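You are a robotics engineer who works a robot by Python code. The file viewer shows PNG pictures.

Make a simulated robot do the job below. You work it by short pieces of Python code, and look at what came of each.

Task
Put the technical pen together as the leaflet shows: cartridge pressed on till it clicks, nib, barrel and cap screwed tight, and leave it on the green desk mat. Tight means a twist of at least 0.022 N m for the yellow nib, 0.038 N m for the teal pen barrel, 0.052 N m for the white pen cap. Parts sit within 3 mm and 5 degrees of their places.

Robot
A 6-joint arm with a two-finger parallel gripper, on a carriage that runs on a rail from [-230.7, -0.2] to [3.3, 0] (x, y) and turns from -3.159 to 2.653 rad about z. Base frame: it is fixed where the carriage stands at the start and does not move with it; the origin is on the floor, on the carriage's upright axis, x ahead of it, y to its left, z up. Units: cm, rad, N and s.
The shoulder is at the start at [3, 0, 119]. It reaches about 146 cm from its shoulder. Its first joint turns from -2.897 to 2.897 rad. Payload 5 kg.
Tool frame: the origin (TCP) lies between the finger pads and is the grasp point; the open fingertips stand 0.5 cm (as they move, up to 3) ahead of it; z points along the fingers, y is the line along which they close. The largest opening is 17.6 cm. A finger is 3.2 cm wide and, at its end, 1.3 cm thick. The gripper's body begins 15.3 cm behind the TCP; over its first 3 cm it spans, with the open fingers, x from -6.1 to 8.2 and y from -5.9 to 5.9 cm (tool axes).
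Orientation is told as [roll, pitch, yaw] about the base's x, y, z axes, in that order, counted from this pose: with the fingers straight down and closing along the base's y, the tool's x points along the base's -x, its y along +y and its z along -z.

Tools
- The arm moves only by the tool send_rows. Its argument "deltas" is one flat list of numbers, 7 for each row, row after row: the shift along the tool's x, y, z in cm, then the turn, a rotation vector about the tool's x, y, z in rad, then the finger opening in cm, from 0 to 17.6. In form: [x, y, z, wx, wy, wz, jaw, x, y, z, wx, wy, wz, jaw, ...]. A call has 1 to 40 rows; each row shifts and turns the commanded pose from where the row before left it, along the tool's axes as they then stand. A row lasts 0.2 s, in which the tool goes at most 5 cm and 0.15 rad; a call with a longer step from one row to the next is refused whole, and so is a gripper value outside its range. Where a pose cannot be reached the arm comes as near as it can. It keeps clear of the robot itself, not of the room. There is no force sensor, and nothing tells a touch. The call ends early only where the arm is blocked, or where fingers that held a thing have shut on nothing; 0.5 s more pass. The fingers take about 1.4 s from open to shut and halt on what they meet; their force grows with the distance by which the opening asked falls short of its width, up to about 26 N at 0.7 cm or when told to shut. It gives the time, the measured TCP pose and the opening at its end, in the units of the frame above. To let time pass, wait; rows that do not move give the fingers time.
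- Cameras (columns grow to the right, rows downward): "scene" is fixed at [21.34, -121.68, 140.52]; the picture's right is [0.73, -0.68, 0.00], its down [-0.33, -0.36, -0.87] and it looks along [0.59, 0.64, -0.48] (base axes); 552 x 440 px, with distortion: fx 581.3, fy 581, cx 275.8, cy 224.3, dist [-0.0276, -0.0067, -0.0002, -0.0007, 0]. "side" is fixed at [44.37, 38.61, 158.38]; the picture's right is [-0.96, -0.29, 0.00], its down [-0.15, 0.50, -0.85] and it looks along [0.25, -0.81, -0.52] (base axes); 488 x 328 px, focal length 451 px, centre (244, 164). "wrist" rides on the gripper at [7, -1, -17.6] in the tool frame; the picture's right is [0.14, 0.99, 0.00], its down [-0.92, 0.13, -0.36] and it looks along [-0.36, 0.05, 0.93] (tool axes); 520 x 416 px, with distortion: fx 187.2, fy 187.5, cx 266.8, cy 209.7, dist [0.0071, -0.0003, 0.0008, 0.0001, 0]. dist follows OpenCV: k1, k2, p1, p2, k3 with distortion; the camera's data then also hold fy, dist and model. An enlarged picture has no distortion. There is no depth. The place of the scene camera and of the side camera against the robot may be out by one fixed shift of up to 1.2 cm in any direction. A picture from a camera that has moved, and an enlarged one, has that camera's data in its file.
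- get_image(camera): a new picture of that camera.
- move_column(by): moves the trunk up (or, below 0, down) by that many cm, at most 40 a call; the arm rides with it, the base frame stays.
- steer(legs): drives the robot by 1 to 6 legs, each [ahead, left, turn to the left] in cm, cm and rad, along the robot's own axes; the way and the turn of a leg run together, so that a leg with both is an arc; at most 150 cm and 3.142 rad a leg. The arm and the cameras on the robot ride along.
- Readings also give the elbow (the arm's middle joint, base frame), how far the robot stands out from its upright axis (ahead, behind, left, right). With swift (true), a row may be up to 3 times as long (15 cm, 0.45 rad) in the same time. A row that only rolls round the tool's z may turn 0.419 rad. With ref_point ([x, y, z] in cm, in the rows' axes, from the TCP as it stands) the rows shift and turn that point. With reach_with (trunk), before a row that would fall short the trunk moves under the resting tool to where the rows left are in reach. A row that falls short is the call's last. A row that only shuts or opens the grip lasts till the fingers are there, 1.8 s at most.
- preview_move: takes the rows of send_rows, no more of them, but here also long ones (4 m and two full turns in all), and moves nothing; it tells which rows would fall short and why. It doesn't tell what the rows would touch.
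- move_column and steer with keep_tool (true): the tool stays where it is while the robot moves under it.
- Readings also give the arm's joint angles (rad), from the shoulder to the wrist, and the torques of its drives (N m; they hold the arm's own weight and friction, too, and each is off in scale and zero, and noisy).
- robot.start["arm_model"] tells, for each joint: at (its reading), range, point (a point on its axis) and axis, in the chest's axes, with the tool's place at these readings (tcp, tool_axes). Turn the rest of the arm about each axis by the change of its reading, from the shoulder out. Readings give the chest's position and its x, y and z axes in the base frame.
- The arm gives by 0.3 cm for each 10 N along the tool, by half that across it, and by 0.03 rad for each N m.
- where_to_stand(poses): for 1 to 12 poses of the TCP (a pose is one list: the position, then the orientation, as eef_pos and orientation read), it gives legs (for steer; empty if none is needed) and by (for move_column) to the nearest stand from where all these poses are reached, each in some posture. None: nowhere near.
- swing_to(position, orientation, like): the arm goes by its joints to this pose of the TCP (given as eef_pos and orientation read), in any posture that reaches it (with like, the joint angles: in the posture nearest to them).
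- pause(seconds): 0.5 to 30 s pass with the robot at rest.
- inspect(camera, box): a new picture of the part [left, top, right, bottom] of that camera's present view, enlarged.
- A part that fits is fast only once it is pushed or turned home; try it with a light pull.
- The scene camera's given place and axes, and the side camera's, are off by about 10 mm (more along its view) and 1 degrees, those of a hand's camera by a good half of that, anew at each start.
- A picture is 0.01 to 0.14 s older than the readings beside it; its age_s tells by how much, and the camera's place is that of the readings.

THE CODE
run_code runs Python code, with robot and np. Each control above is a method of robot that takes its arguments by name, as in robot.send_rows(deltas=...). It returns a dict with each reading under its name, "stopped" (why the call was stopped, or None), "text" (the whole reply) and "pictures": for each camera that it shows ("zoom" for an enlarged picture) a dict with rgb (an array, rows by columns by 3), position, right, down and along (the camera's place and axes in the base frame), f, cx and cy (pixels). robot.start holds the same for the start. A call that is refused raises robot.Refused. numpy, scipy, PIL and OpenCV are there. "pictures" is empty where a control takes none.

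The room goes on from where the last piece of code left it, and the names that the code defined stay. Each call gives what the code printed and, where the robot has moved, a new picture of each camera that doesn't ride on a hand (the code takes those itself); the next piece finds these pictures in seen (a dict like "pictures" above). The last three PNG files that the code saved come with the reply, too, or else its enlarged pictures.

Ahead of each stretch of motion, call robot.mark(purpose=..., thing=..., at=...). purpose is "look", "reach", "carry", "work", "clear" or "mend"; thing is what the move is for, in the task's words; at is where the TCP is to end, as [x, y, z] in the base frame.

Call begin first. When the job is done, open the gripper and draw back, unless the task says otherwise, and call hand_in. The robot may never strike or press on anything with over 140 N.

Request:
begin()

```text
The code runs in /workdir/runs/start0.
time_s: 0.0
eef_pos: [25.67, -69.3, 104.52]
orientation: [-0.001, -0.001, 0.002]
grip_width: 17.6
joint angles: [1.255, 0.576, 0.0, 1.866, 0.0, 0.7, -1.255]
joint torques: [-4.58, -55.01, -0.39, -17.23, 0.47, -0.04, 0.16]
elbow: [15.2, -37.28, 171.06]
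trunk travel left (down, up): [-15.7, 19.3]
robot x, y, heading: [-0.18, -0.26, 0.001]
stands out: [31.8, 253.7, 35.7, 81.2]
chest position: [-0.18, -0.03, 119.0]
chest axes: [[1.0, 0.0, 0.0], [0.0, 1.0, 0.0], [0.0, 0.0, 1.0]]
at 0 s; pictures: scene, side
```

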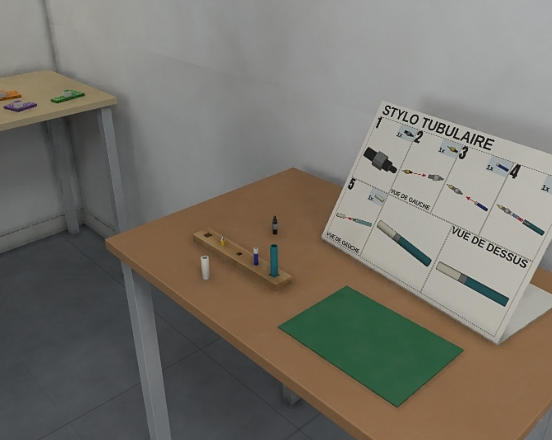

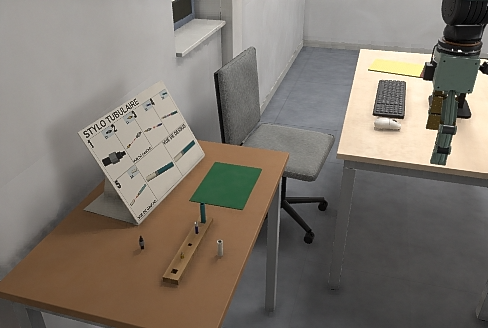

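```python
from PIL import Image
import cv2, json
def save(p,name,scale=1):
    im=Image.fromarray(np.asarray(p['rgb']).astype(np.uint8))
    if scale!=1: im=im.resize((int(im.width*scale),int(im.height*scale)),Image.LANCZOS)
    im.save(name)
print({k:v for k,v in robot.start.items() if k not in('pictures',)})
z1=robot.inspect(camera='scene',box=[320,95,552,345]); save(z1['pictures']['zoom'],'a.png',2)
print({k:v for k,v in z1['pictures']['zoom'].items() if k!='rgb'}, z1['pictures']['zoom']['rgb'].shape)
z2=robot.inspect(camera='scene',box=[185,205,305,300]); save(z2['pictures']['zoom'],'b.png',2)
z3=robot.inspect(camera='side',box=[125,195,245,295]); save(z3['pictures']['zoom'],'c.png',2)
```

```text
{'stopped': None, 'text': 'time_s: 0.0\neef_pos: [25.67, -69.3, 104.52]\norientation: [-0.001, -0.001, 0.002]\ngrip_width: 17.6\njoint angles: [1.255, 0.576, 0.0, 1.866, 0.0, 0.7, -1.255]\njoint torques: [-4.58, -55.01, -0.39, -17.23, 0.47, -0.04, 0.16]\nelbow: [15.2, -37.28, 171.06]\ntrunk travel left (down, up): [-15.7, 19.3]\nrobot x, y, heading: [-0.18, -0.26, 0.001]\nstands out: [31.8, 253.7, 35.7, 81.2]\nchest position: [-0.18, -0.03, 119.0]\nchest axes: [[1.0, 0.0, 0.0], [0.0, 1.0, 0.0], [0.0, 0.0, 1.0]]', 'time_s': 0.0, 'eef_pos': [25.67, -69.3, 104.52], 'orientation': [-0.001, -0.001, 0.002], 'grip_width': 17.6, 'joint angles': [1.255, 0.576, 0.0, 1.866, 0.0, 0.7, -1.255], 'joint torques': [-4.58, -55.01, -0.39, -17.23, 0.47, -0.04, 0.16], 'elbow': [15.2, -37.28, 171.06], 'trunk travel left (down, up)': [-15.7, 19.3], 'robot x, y, heading': [-0.18, -0.26, 0.001], 'stands out': [31.8, 253.7, 35.7, 81.2], 'chest position': [-0.18, -0.03, 119.0], 'chest axes': [[1.0, 0.0, 0.0], [0.0, 1.0, 0.0], [0.0, 0.0, 1.0]], 'arm_model': {'at': [1.25454, 0.57509, 0.0, 1.86628, 0.0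, 0.70005, -1.25454], 'range': [[-2.86234, 2.86234], [-1.46608, 2.05949], [0.0, 0.0], [0.03491, 2.56563], [-2.86234, 2.86234], [-2.00713, 2.00713], [-3.00197, 3.00197]], 'point': [[3.0, 0.0, -17.8], [3.0, 0.0, 0.0], [6.3, -10.07, 16.35], [15.17, -37.17, 52.06], [19.25, -49.66, 43.45], [25.67, -69.25, 18.99], [25.67, -69.25, 11.99]], 'axis': [[0.0, 0.0, -1.0], [0.9504, 0.3111, 0.0], [0.0, 0.0, 0.0], [0.9504, 0.3111, 0.0], [0.2005, -0.6124, -0.7647], [0.9504, 0.311, 0.0], [0.0001, 0.0, -1.0]], 'slides': [False, False, False, False, False, False, False], 'tcp': [25.67, -69.25, -14.31], 'tool_axes': [[-1.0, 0.0, -0.0001], [0.0, 1.0, 0.0], [0.0001, 0.0, -1.0]]}}
{'position': array([  21.34, -121.68,  140.52]), 'right': array([ 0.7344, -0.6787,  0.    ]), 'down': array([-0.3287, -0.3557, -0.8749]), 'along': array([ 0.5938,  0.6425, -0.4843]), 'f': 1020.2, 'cx': 52.1, 'cy': 228.9, 'age_s': 0.039} (443, 552, 3)
at 0 s; pictures: a.png, b.png, c.png
```

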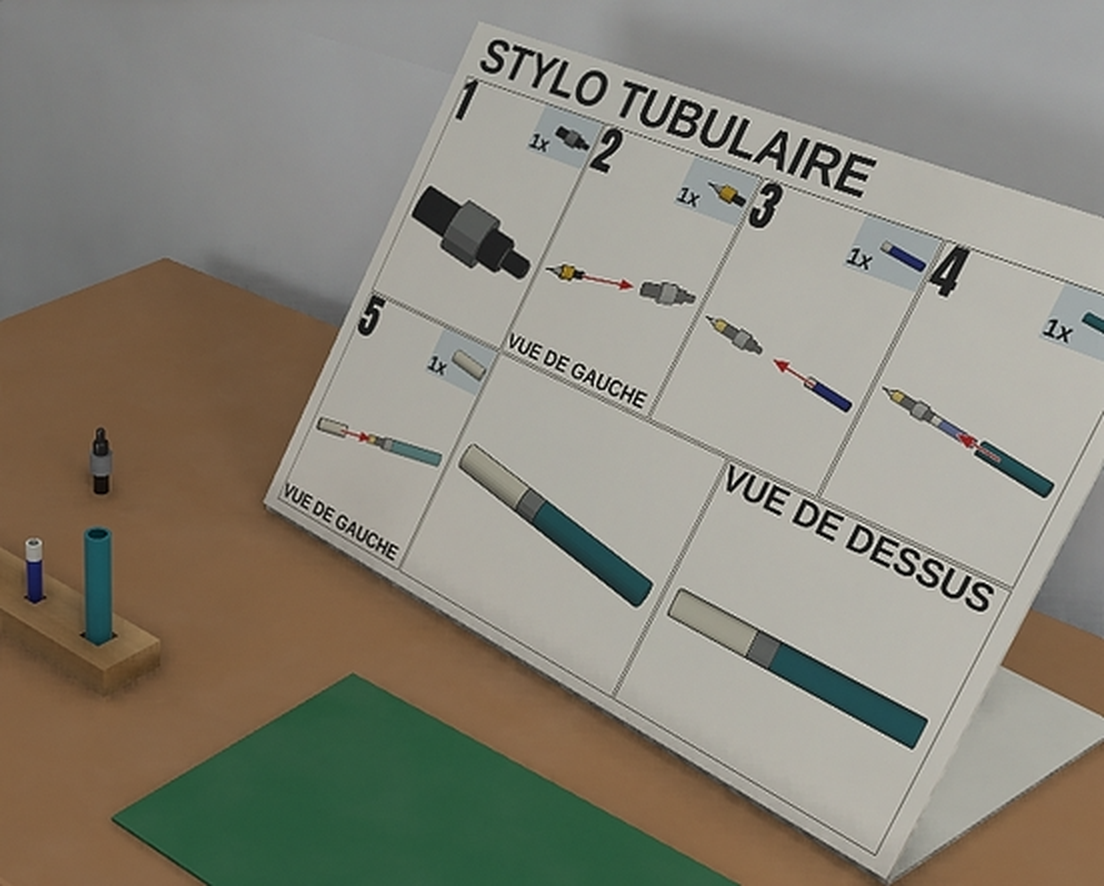

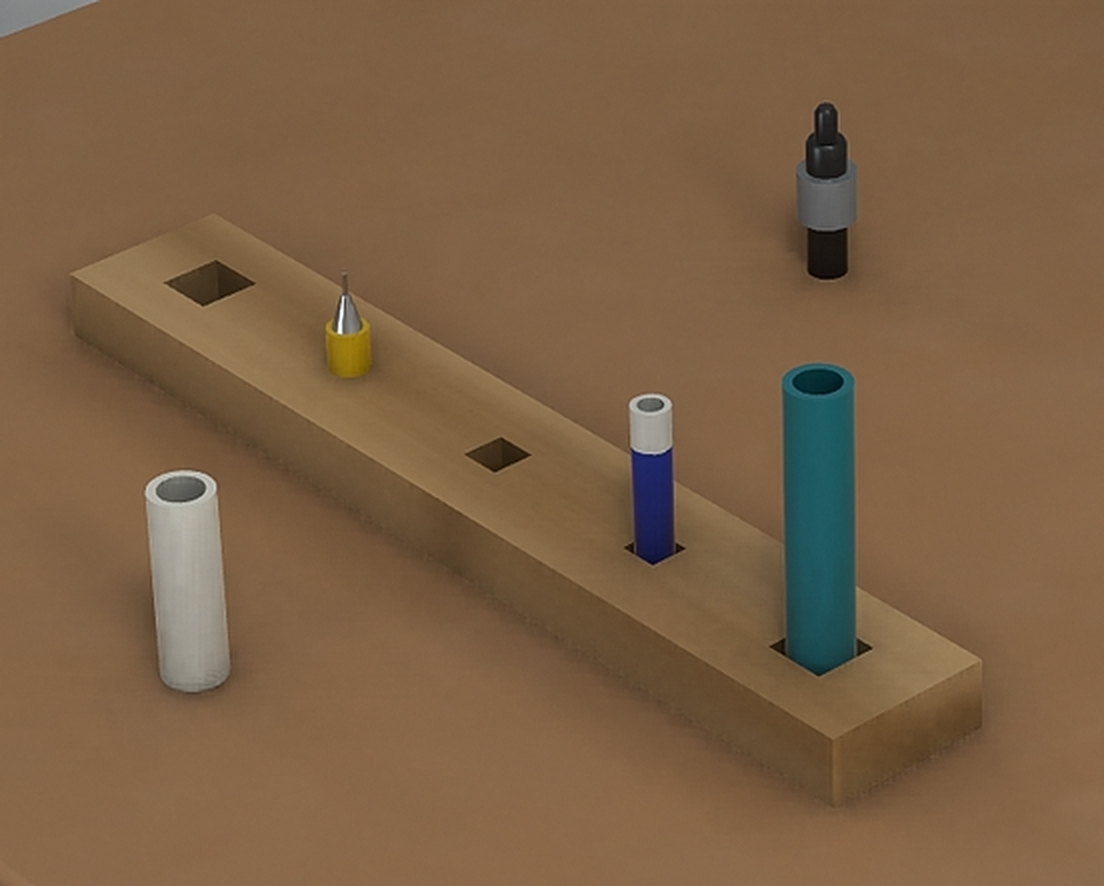

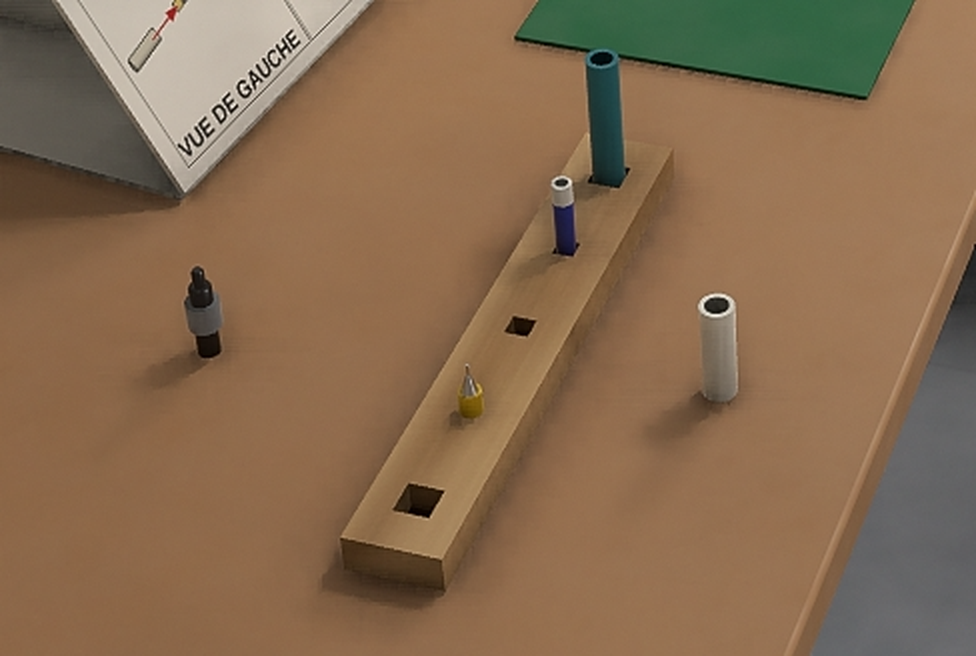

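```python
def zoom(cam,box,name=None,scale=2):
    z=robot.inspect(camera=cam,box=box)['pictures']['zoom']
    if name: save(z,name,scale)
    return z
zoom('scene',[355,120,455,200],'a.png');zoom('scene',[435,150,550,242],'b.png');zoom('scene',[325,180,440,272],'c.png');
```

```text
at 0 s; pictures: a.png, b.png, c.png
```

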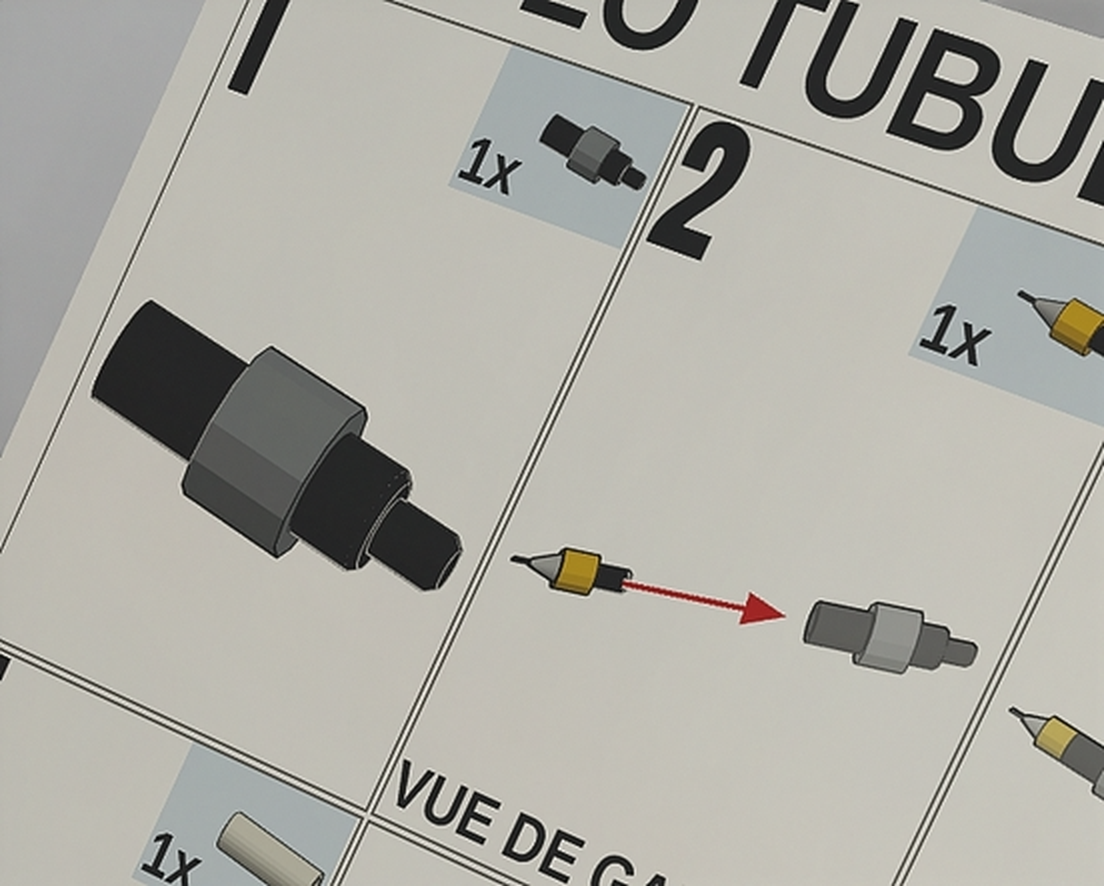

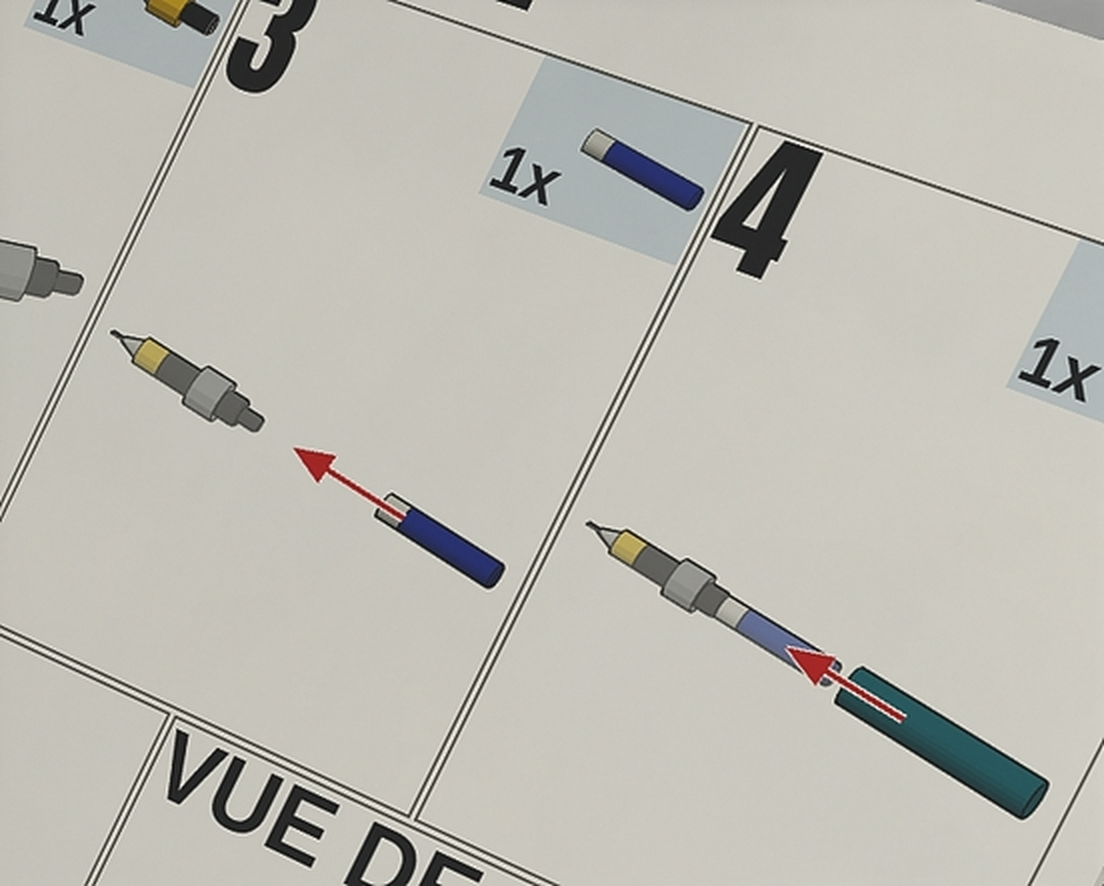

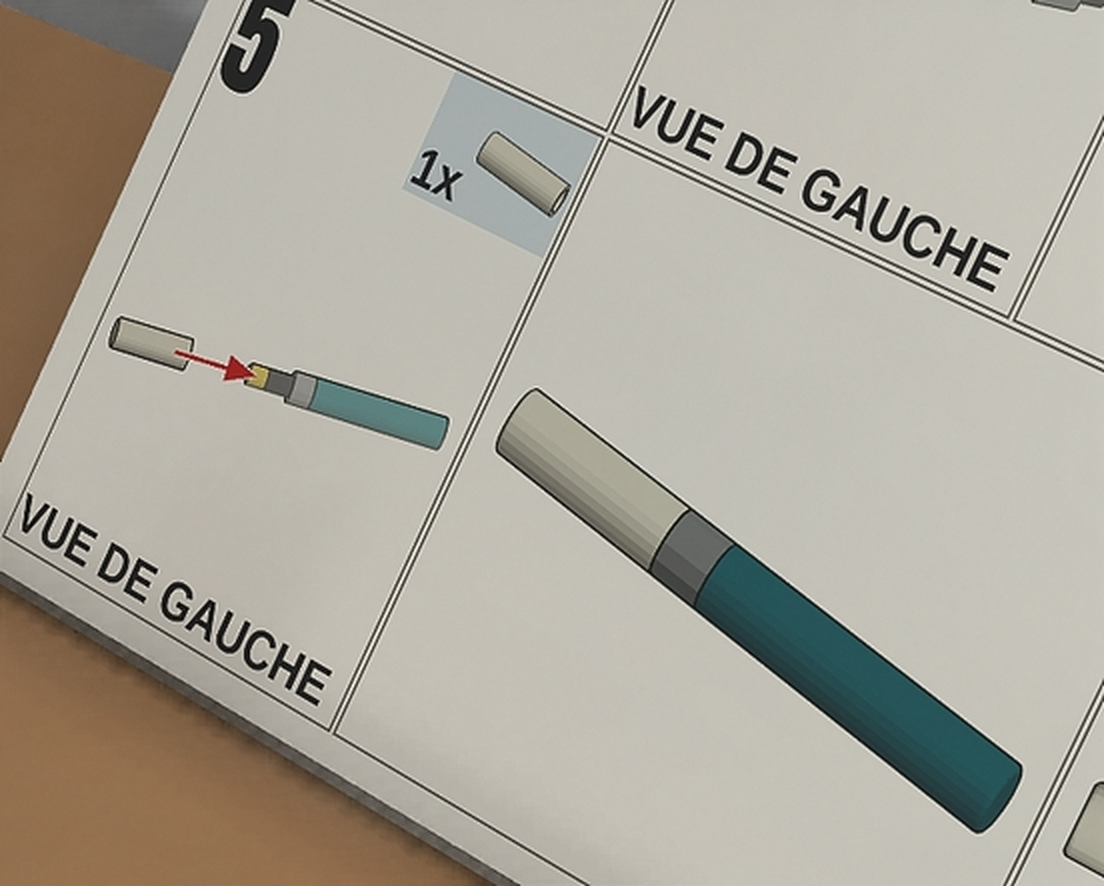

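```python
Z={}
def zc(cam,c,w=60):
    W,H=(552,440) if cam=='scene' else ((488,328) if cam=='side' else (520,416))
    h=w*H/W
    return zoom(cam,[c[0]-w/2,c[1]-h/2,c[0]+w/2,c[1]+h/2])
def grid(ims,name,cols=2,scale=1):
    ims=[Image.fromarray(np.asarray(i['rgb'] if isinstance(i,dict) else i).astype(np.uint8)) for i in ims]
    w=max(i.width for i in ims);h=max(i.height for i in ims)
    rows=(len(ims)+cols-1)//cols
    G=Image.new('RGB',(w*cols,h*rows))
    for k,i in enumerate(ims): G.paste(i,((k%cols)*w,(k//cols)*h))
    if scale!=1:G=G.resize((int(G.width*scale),int(G.height*scale)),Image.LANCZOS)
    G.save(name)
sc={'body':(275,226),'nib':(223,240),'cap':(205,268),'barrel':(274,262),'cart':(256,257),'hole':(239,254)}
sd={'body':(142,243),'nib':(182,255),'cap':(220,248),'barrel':(203,213),'cart':(196,228),'hole':(190,245)}
for k in sc:
    Z['sc',k]=zc('scene',sc[k],46); Z['sd',k]=zc('side',sd[k],42)
print({k:v for k,v in Z['sc','body'].items() if k!='rgb'},Z['sc','body']['rgb'].shape)
print({k:v for k,v in Z['sd','body'].items() if k!='rgb'},Z['sd','body']['rgb'].shape)
grid([Z['sc',k] for k in sc],'a.png',3);grid([Z['sd',k] for k in sc],'b.png',3)
```

```text
{'position': array([  21.34, -121.68,  140.52]), 'right': array([ 0.7344, -0.6787,  0.    ]), 'down': array([-0.3287, -0.3557, -0.8749]), 'along': array([ 0.5938,  0.6425, -0.4843]), 'f': 6983.4, 'cx': 285.4, 'cy': 201.0, 'age_s': 0.039} (443, 552, 3)
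{'position': array([ 44.37,  38.61, 158.38]), 'right': array([-0.9557, -0.2943,  0.    ]), 'down': array([-0.1541,  0.5005, -0.8519]), 'along': array([ 0.2507, -0.8142, -0.5237]), 'f': 5235.4, 'cx': 1429.1, 'cy': -753.9, 'age_s': 0.033} (328, 488, 3)
at 0 s; pictures: a.png, b.png
```

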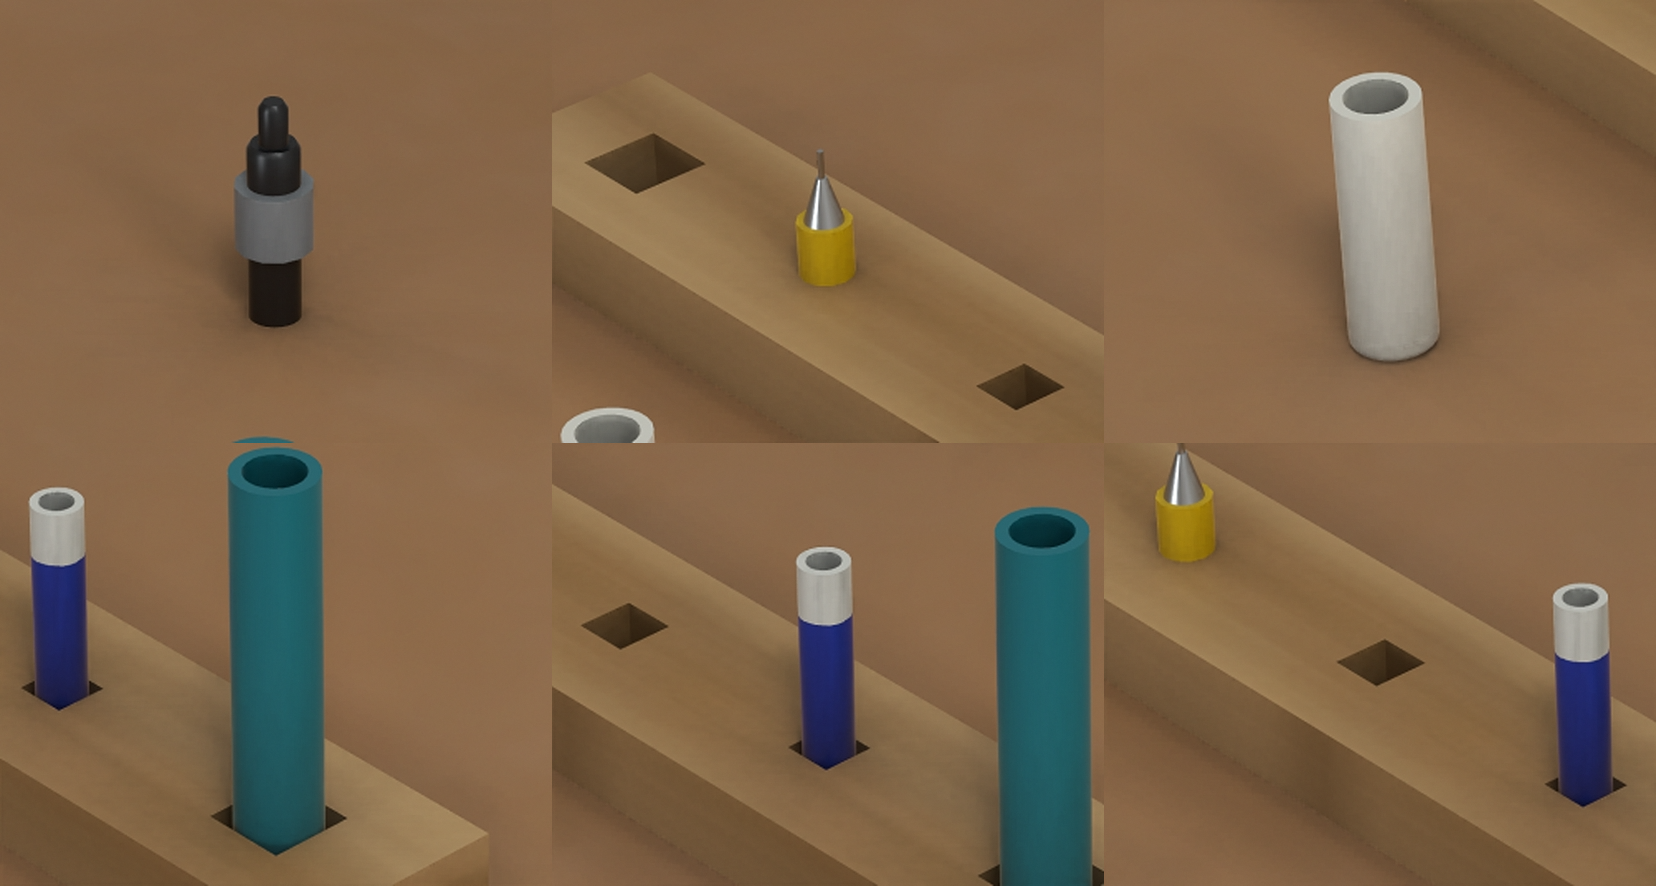

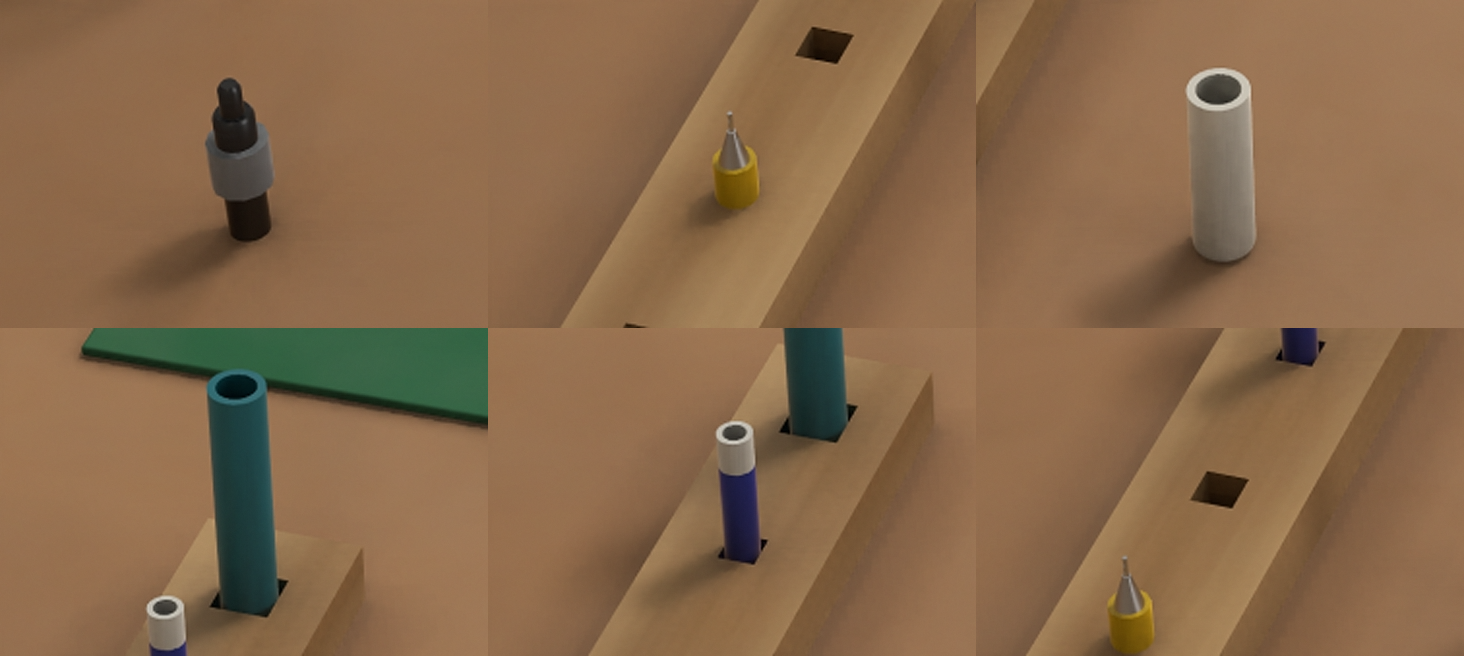

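```python
np.set_printoptions(precision=3,suppress=True,linewidth=160)
def ray(p,u,v):
    d=np.array(p['along'])+np.array(p['right'])*(u-p['cx'])/p['f']+np.array(p['down'])*(v-p['cy'])/p.get('fy',p['f'])
    return np.array(p['position'],float),d/np.linalg.norm(d)
def proj(p,X):
    X=np.asarray(X,float)-np.array(p['position'])
    z=X@np.array(p['along'])
    return np.stack([p['cx']+p['f']*(X@np.array(p['right']))/z,p['cy']+p.get('fy',p['f'])*(X@np.array(p['down']))/z],-1)
def tri(rays):
    A=np.zeros((3,3));b=np.zeros(3)
    for o,d in rays:
        M=np.eye(3)-np.outer(d,d);A+=M;b+=M@o
    X=np.linalg.solve(A,b)
    return X,[np.linalg.norm(np.cross(X-o,d)) for o,d in rays]
def onz(p,u,v,z):
    o,d=ray(p,u,v);return o+d*(z-o[2])/d[2]
P={'bodytop':('body',(273,101),(229,83)),'bodybot':('body',(275,313),(250,226)),
'nibtip':('nib',(820-552,150),(730-488,113)),'nibbot':('nib',(827-552,271),(737-488,193)),
'captop':('cap',(1375-1104,96),(1218-976,89)),'capbot':('cap',(1394-1104,337),(1224-976,241)),
'bartop':('barrel',(275,471-443),(237,386-328)),'barhole':('barrel',(278.5,818-443),(249,593-328)),
'carttop':('cart',(823-552,561-443),(734-488,432-328)),'carthole':('cart',(829-552,748-443),(743-488,548-328)),
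'hole':('hole',(1381-1104,662-443),(1219.5-976,489-328))}
for k,(n,a,b) in P.items():
    X,e=tri([ray(Z['sc',n],*a),ray(Z['sd',n],*b)]);print(k,X,np.array(e), 'cm/px',(X-Z['sc',n]['position'])@Z['sc',n]['along']/Z['sc',n]['f'])
S0=robot.start['pictures']['scene'];D0=robot.start['pictures']['side']
print(robot.start['pictures'].keys())
w=robot.get_image(camera='wrist')['pictures']['wrist'];save(w,'a.png',2);print({k:v for k,v in w.items() if k!='rgb'})
zoom('side',[380,30,488,175],'b.png',3);
```

```text
bodytop [ 96.714 -39.732  80.897] [0.064 0.064] cm/px 0.01808339372484051
bodybot [ 96.754 -39.787  76.529] [0.012 0.012] cm/px 0.01838475712047526
nibtip [ 84.031 -37.777  80.708] [0.2 0.2] cm/px 0.017229125982409343
nibbot [ 84.046 -37.821  78.316] [0.231 0.231] cm/px 0.01739251389211887
captop [ 75.699 -43.153  81.172] [0.38 0.38] cm/px 0.01602033111542906
capbot [ 75.702 -43.258  76.592] [0.409 0.409] cm/px 0.016329614533844
bartop [ 84.423 -53.016  84.386] [0.115 0.115] cm/px 0.01560235532878869
barhole [ 84.437 -53.147  78.003] [0.187 0.187] cm/px 0.016034961105921806
carttop [ 84.295 -47.945  81.663] [0.176 0.176] cm/px 0.016248016407168317
carthole [ 84.296 -48.031  78.111] [0.198 0.198] cm/px 0.01648694724677076
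hole [ 84.173 -42.926  78.21 ] [0.209 0.209] cm/px 0.01690955465053673
dict_keys(['scene', 'wrist', 'side'])
{'position': array([ 18.77, -70.2 , 122.33]), 'right': array([-0.138,  0.99 ,  0.001]), 'down': array([0.923, 0.128, 0.362]), 'along': array([ 0.358,  0.051, -0.932]), 'f': 187.2, 'cx': 266.8, 'cy': 209.7, 'fy': 187.5, 'dist': array([ 0.007, -0.   ,  0.001,  0.   ,  0.   ]), 'model': 'radial', 'age_s': 0.017}
at 0 s; pictures: a.png, b.png
```

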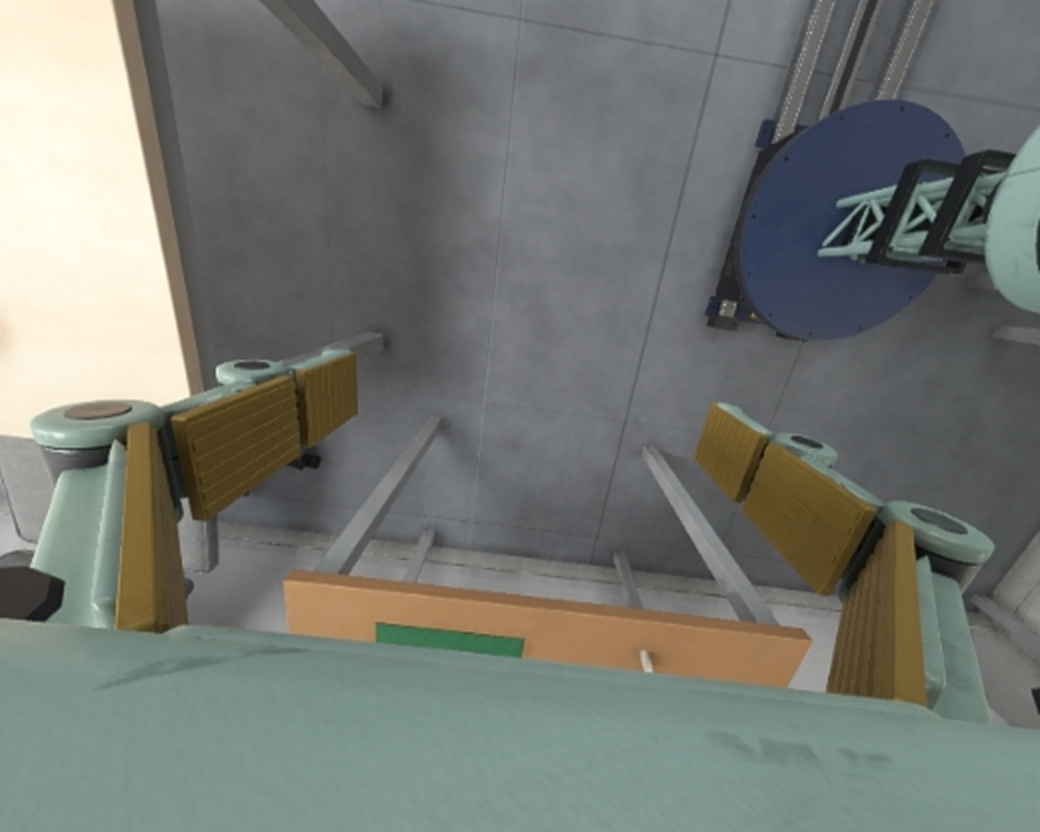

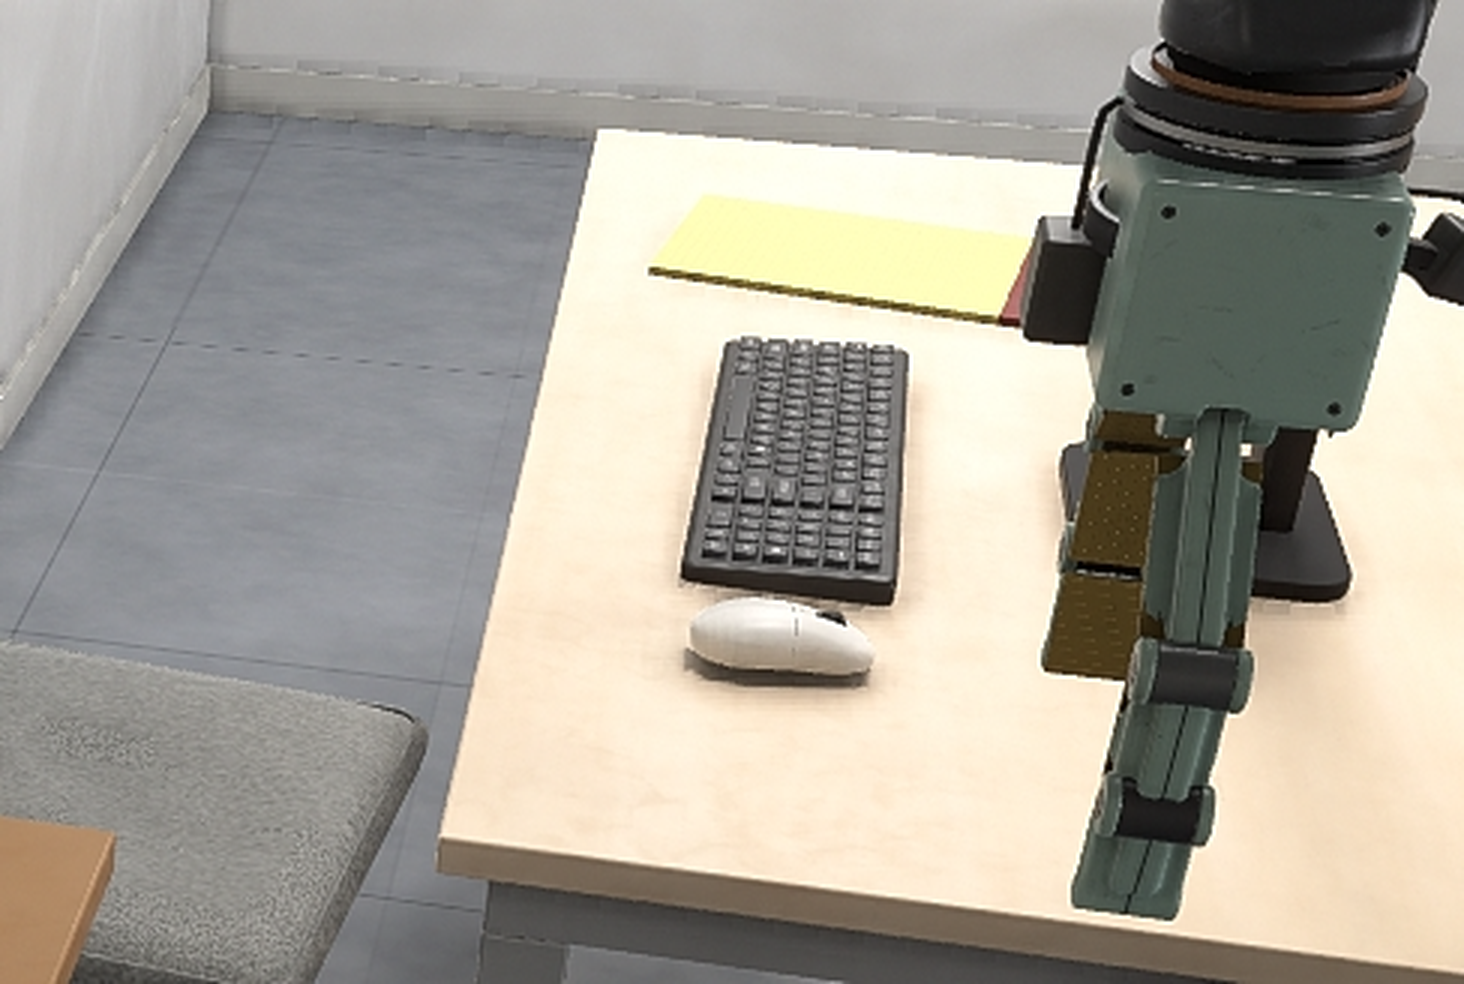

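```python
sc2={'tA':(106,240),'tB':(293,168),'m1':(279,327),'m2':(347,286),'m3':(463,350),'m4':(397,407),'l1':(321,237),'l2':(382,100),'l3':(498,344),'r1':(200,237),'r2':(283,282)}
sd2={'tC':(289,153),'m1':(242,209),'m2':(190,200),'m3':(215,162),'m4':(261,168),'l1':(139,224),'l2':(73,113),'l3':(205,156),'r1':(171,281),'r2':(204,220)}
for k in sc2: Z['sc',k]=zc('scene',sc2[k],46)
for k in sd2: Z['sd',k]=zc('side',sd2[k],42)
def crop(z,w=300,h=300):
    r=np.asarray(z['rgb']);H,W=r.shape[:2];return r[H//2-h//2:H//2+h//2,W//2-w//2:W//2+w//2]
grid([crop(Z['sc',k]) for k in sc2],'a.png',4);grid([crop(Z['sd',k]) for k in sd2],'b.png',4)
```

```text
at 0 s; pictures: a.png, b.png
```

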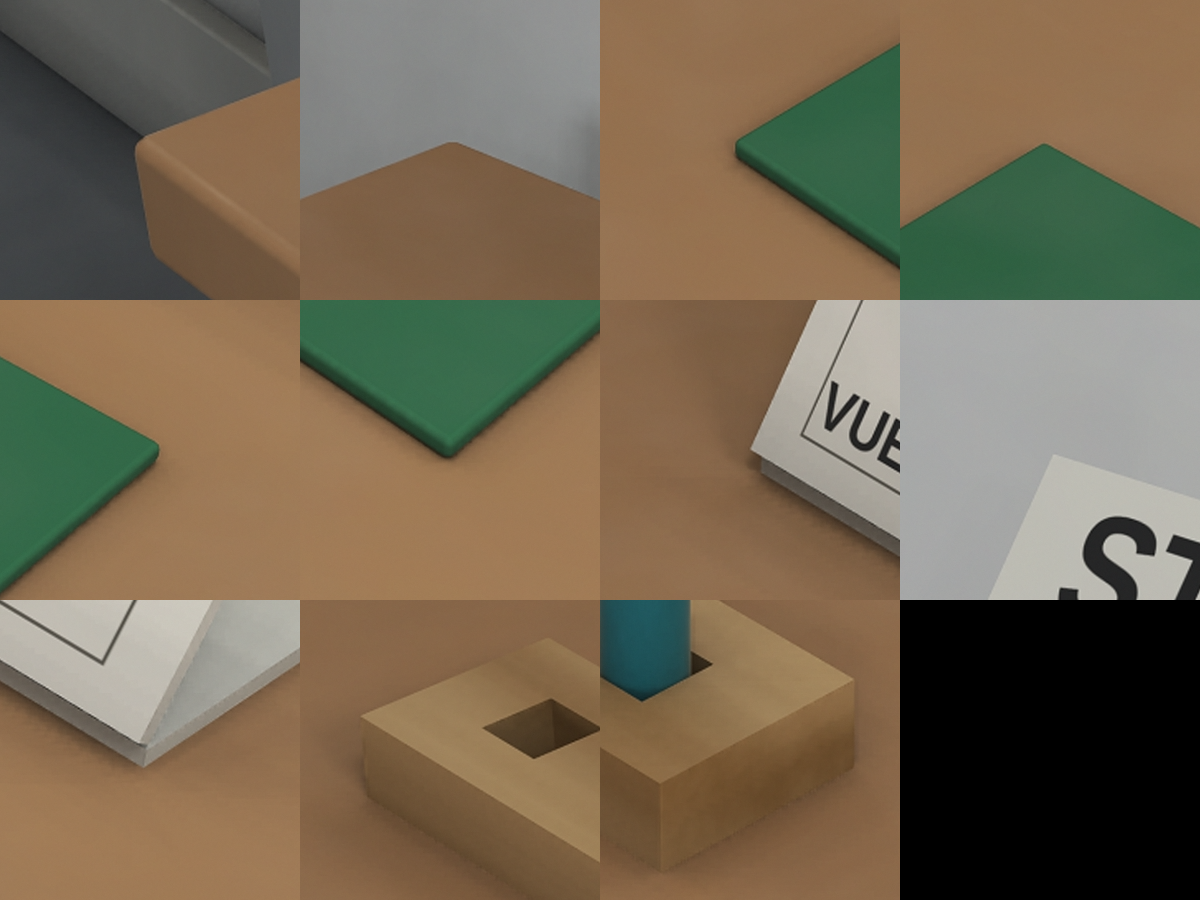

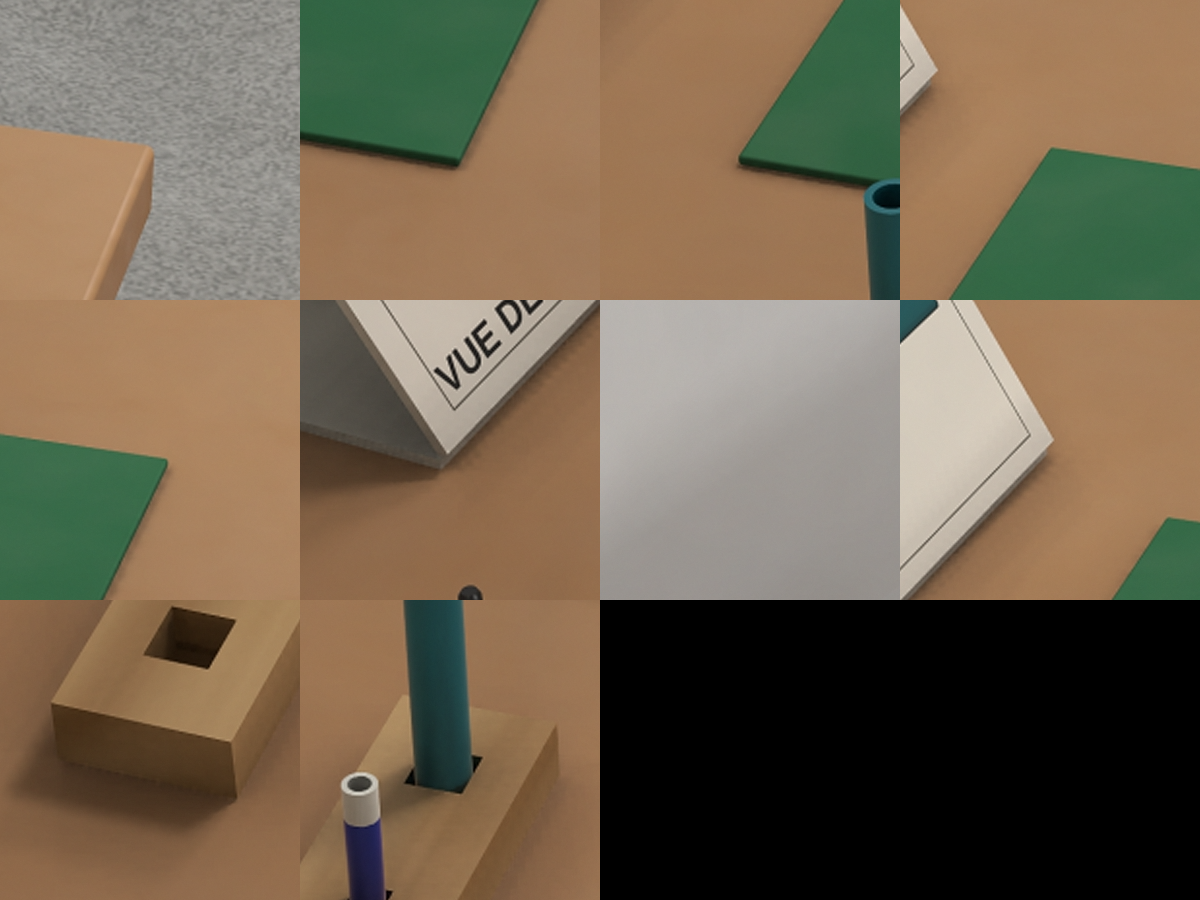

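```python
Z['sd','l2']=zc('side',(78,129),42)
wr={'tC':(144,289),'tA':(403,318),'m4':(188,312),'m1':(262,320),'cap':(323,330)}
for k in wr: Z['w0',k]=zc('wrist',wr[k],52)
grid([crop(Z['sd','l2'])]+[crop(Z['w0',k]) for k in wr],'a.png',3)
Z['w0','fL']=zc('wrist',(130,215),130);Z['w0','fR']=zc('wrist',(400,250),130)
grid([Z['w0','fL'],Z['w0','fR']],'b.png',2,1.5)
Z['sd','f0']=zc('side',(440,135),90);save(Z['sd','f0'],'c.png',2)
print({k:v for k,v in Z['w0','fL'].items() if k!='rgb'},Z['w0','fL']['rgb'].shape)
```

```text
{'position': array([ 18.77, -70.2 , 122.33]), 'right': array([-0.138,  0.99 ,  0.001]), 'down': array([0.923, 0.128, 0.362]), 'along': array([ 0.358,  0.051, -0.932]), 'f': 753.6, 'cx': 807.4, 'cy': 187.4, 'age_s': 0.017} (417, 520, 3)
at 0 s; pictures: a.png, b.png, c.png
```

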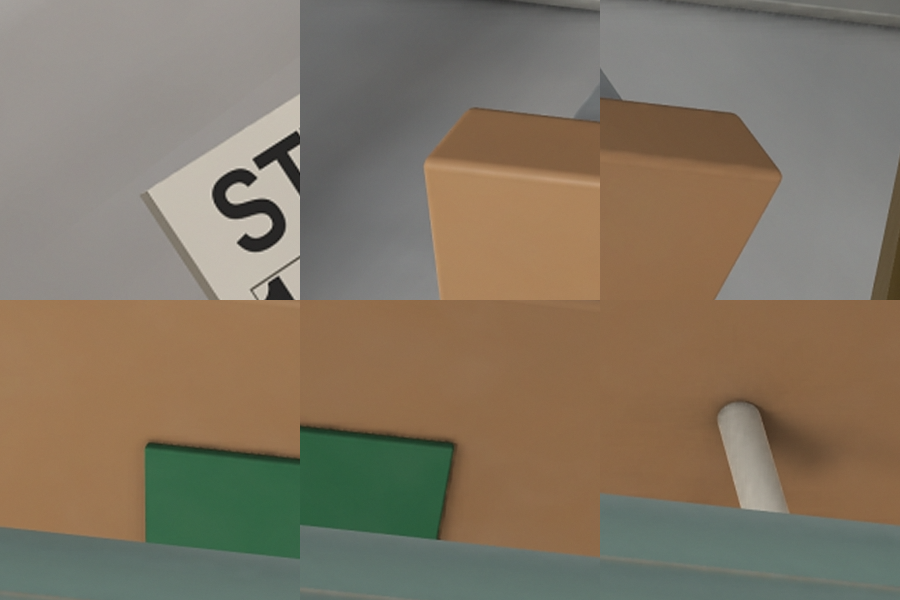

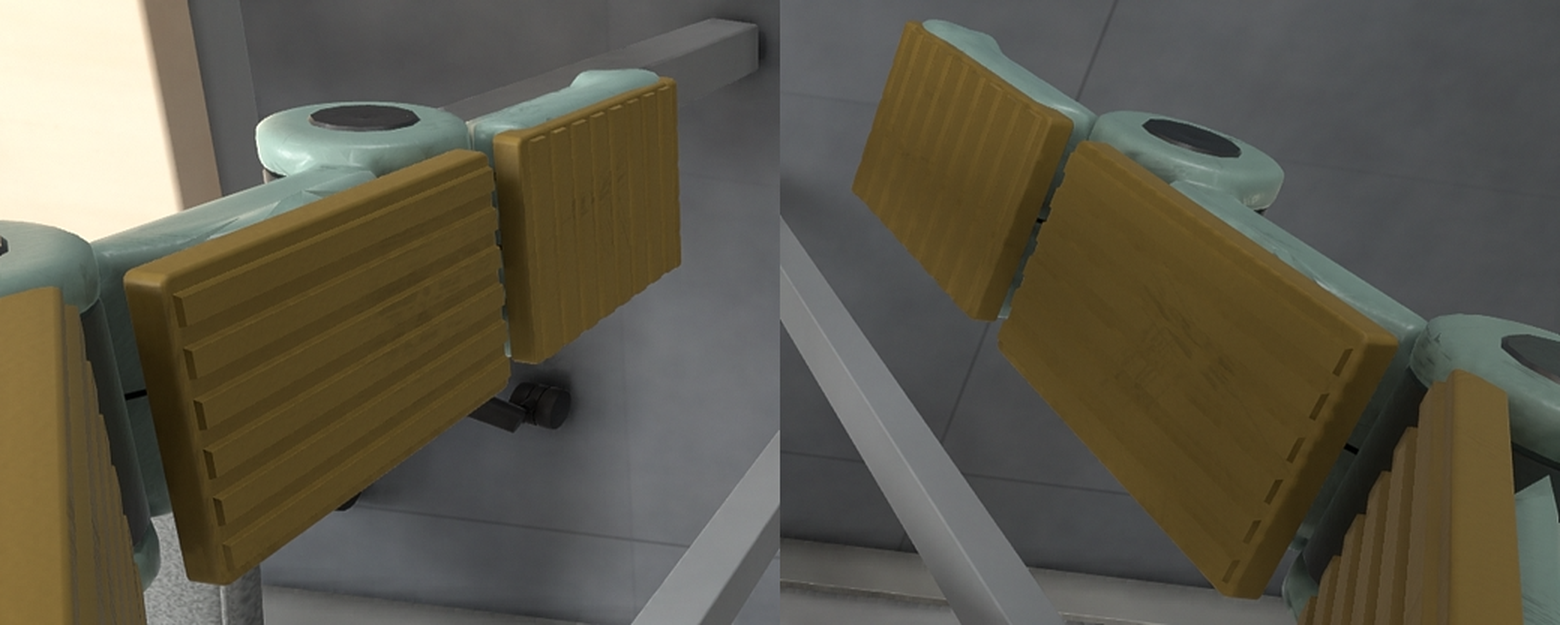

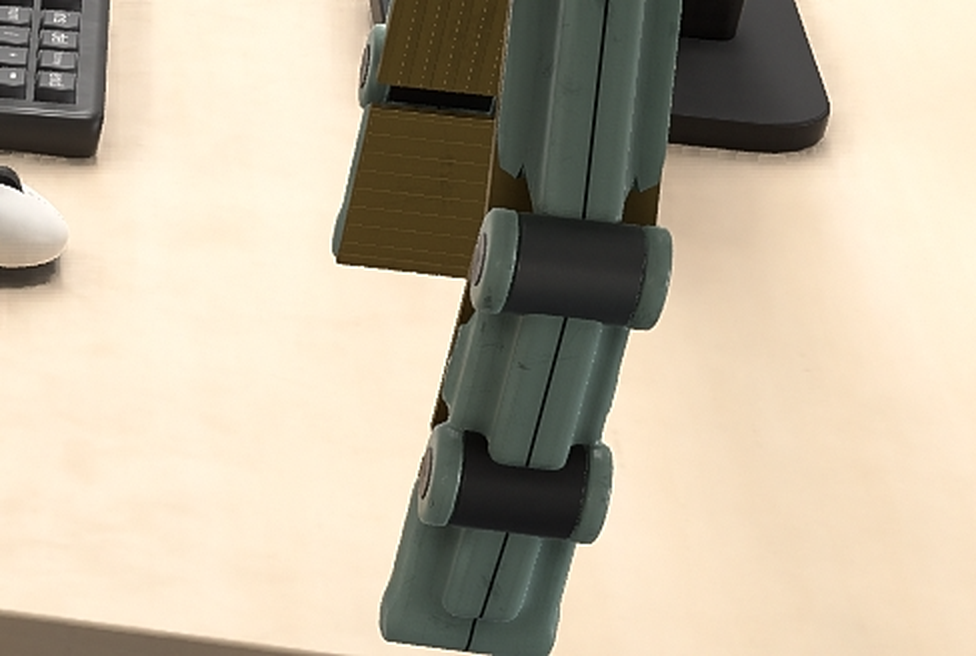

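```python
from scipy.spatial.transform import Rotation as Rot
from scipy.optimize import least_squares
OBS=[]  # (cam key, picture, point name, u, v)
def ob(c,k,n,u,v,off=(0,0)): OBS.append((c,Z[c,k],n,u+off[0],v+off[1]))
for k,(n,a,b) in P.items():
    ob('sc',n,k,*a);ob('sd',n,k,*b)
o=(126,71)
for k,n,u,v in [('tA','tA',133,142),('tB','tB',153,140),('m1','m1',134,141),('m2','m2',144,143),('m3','m3',161,145),('m4','m4',150,142),('l1','l1',151,149),('l1','l1i',201,135),('l2','l2',153,154),('l3','l3',141,142),('l3','l3i',103,63),
  ('r1','rNL',61,116),('r1','rFL',249,38),('r1','rNLb',367-300,196),('r1','hNL',183,128),('r1','hFL',252,98),('r1','hNR',234,158),('r2','rNR',61,183),('r2','rFR',254,79),('r2','rNRb',62,272),('r2','rFRb',254,167)]: ob('sc',k,n,u,v,o)
o=(94,14)
for k,n,u,v in [('tC','tC',155,147),('m1','m1',160,160),('m2','m2',138,157),('m3','m3',151,148),('m4','m4',168,159),('l1','l1',147,154),('l1','l1i',154,109),('l2','l2',147,193),('l3','l3',154,140),('l3','l3i',130,135),
  ('r1','rNL',233,142),('r1','rFL',51,103),('r1','rNLb',237,198),('r1','hNL',209,69),('r1','hFL',143,56),('r1','hNR',236,20),('r2','rNR',258,125),('r2','rFR',102,96)]: ob('sd',k,n,u,v,o)
o=(110,58)
for k,n,u,v in [('tC','tC',124,163),('tA','tA',183,176),('m4','m4',146,147),('m1','m1',155,147)]: ob('w0',k,n,u,v,o)
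names=sorted({x[2] for x in OBS})
X0={}
for n in names:
    rs=[ray(p,u,v) for c,p,m,u,v in OBS if m==n]
    X0[n]=tri(rs)[0] if len(rs)>1 else [onz(p,u,v,76.5) for c,p,m,u,v in OBS if m==n][0]
def corr(p,d):
    M=np.array([p['right'],p['down'],p['along']],float).T
    U,_,Vt=np.linalg.svd(M);M=U@Vt
    M2=M@Rot.from_rotvec(d[3:6]).as_matrix()
    q=dict(p);q['position']=np.array(p['position'])+M@d[:3];q['right'],q['down'],q['along']=M2.T
    return q
def unpack(x):
    C={'sc':x[:6],'sd':x[6:12],'w0':x[12:18]};return C,x[18],x[19],x[20],{n:x[21+3*i:24+3*i] for i,n in enumerate(names)}
def res(x):
    C,zt,hr,hm,X=unpack(x);r=[]
    for c,p,n,u,v in OBS: r+=list((proj(corr(p,C[c]),X[n])-[u,v])/1.5)
    for c in C:
        s=.55 if c=='w0' else 1
        r+=list(C[c][:3]/(.8*s))+list(C[c][3:]/(.012*s))
    for n in ['tA','tB','tC','bodybot','capbot','rNLb','rNRb','rFRb']: r.append((X[n][2]-zt)/.04)
    for n in ['rNL','rFL','rNR','rFR','hNL','hFL','hNR','hole','barhole','carthole','nibbot']: r.append((X[n][2]-zt-hr)/.01)
    for n in ['m1','m2','m3','m4']: r.append((X[n][2]-zt-hm)/.01)
    r+=[(X['l1'][2]-X['l3'][2])/.01,(X['l1i'][2]-X['l3i'][2])/.01]
    for a,b in[('bodytop','bodybot'),('captop','capbot'),('nibtip','nibbot'),('rNL','rNLb'),('rNR','rNRb'),('rFR','rFRb')]: r+=list((X[a]-X[b])[:2]/.01)
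    for a,b,c in[('m1','m2','m3'),('m2','m3','m4'),('m3','m4','m1'),('tB','tA','tC'),('l2','l1','l3')]:
        u=X[a]-X[b];v=X[c]-X[b];r.append(u@v/np.linalg.norm(u)/np.linalg.norm(v)/.0005)
    return np.array(r)
x0=np.r_[np.zeros(18),76.5,1.6,.3,np.concatenate([X0[n] for n in names])]
s=least_squares(res,x0,loss='soft_l1');C,zt,hr,hm,X=unpack(s.x)
print(s.cost,C,zt,hr,hm)
for n in names:print(n,X[n])
print(np.abs(s.fun).max(),[(OBS[i//2][0],OBS[i//2][2],round(s.fun[i],1)) for i in range(2*len(OBS)) if abs(s.fun[i])>1.5])
g=robot.get_image(camera='wrist');print(g['text'],robot.start['pictures']['wrist']['position'])
```

```text
12.797302828422866 {'sc': array([-0.224,  0.309,  2.587,  0.005, -0.001,  0.009]), 'sd': array([ 0.18 , -0.169, -0.597,  0.011,  0.017,  0.013]), 'w0': array([-0.285,  0.012, -0.072, -0.003, -0.007, -0.004])} 78.203888056071 1.6026328609986324 0.24995999969434946
barhole [ 82.678 -54.347  79.806]
bartop [ 82.674 -54.359  85.975]
bodybot [ 95.07  -41.186  78.211]
bodytop [ 95.069 -41.187  82.434]
capbot [ 74.436 -44.501  78.205]
captop [ 74.436 -44.501  82.635]
carthole [ 82.694 -49.306  79.807]
carttop [ 82.696 -49.296  83.242]
hFL [ 83.496 -33.416  79.806]
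hNL [ 82.008 -33.435  79.806]
hNR [ 82.014 -34.888  79.808]
hole [ 82.72  -44.261  79.807]
l1 [100.407 -49.511  78.747]
l1i [100.624 -50.474  79.338]
l2 [115.467 -51.135 104.927]
l3 [ 95.852 -91.674  78.748]
l3i [ 96.256 -90.798  79.338]
m1 [ 74.096 -64.432  78.454]
m2 [ 91.202 -64.485  78.452]
m3 [ 91.129 -88.654  78.452]
m4 [ 74.029 -88.603  78.458]
nibbot [ 82.734 -39.2    79.809]
nibtip [ 82.733 -39.2    82.14 ]
rFL [ 84.772 -31.651  79.805]
rFR [ 84.698 -56.857  79.805]
rFRb [ 84.699 -56.858  78.191]
rNL [ 80.731 -31.639  79.806]
rNLb [ 80.731 -31.637  78.21 ]
rNR [ 80.668 -56.866  79.806]
rNRb [ 80.669 -56.867  78.203]
tA [ 67.665 -18.221  78.198]
tB [122.905 -18.383  78.217]
tC [  67.413 -102.532   78.197]
3.2332696616142735 [('sd', 'rNR', np.float64(-1.8))]
taken [ 18.77 -70.2  122.33]
at 0 s; pictures: none, as the robot has not moved
```

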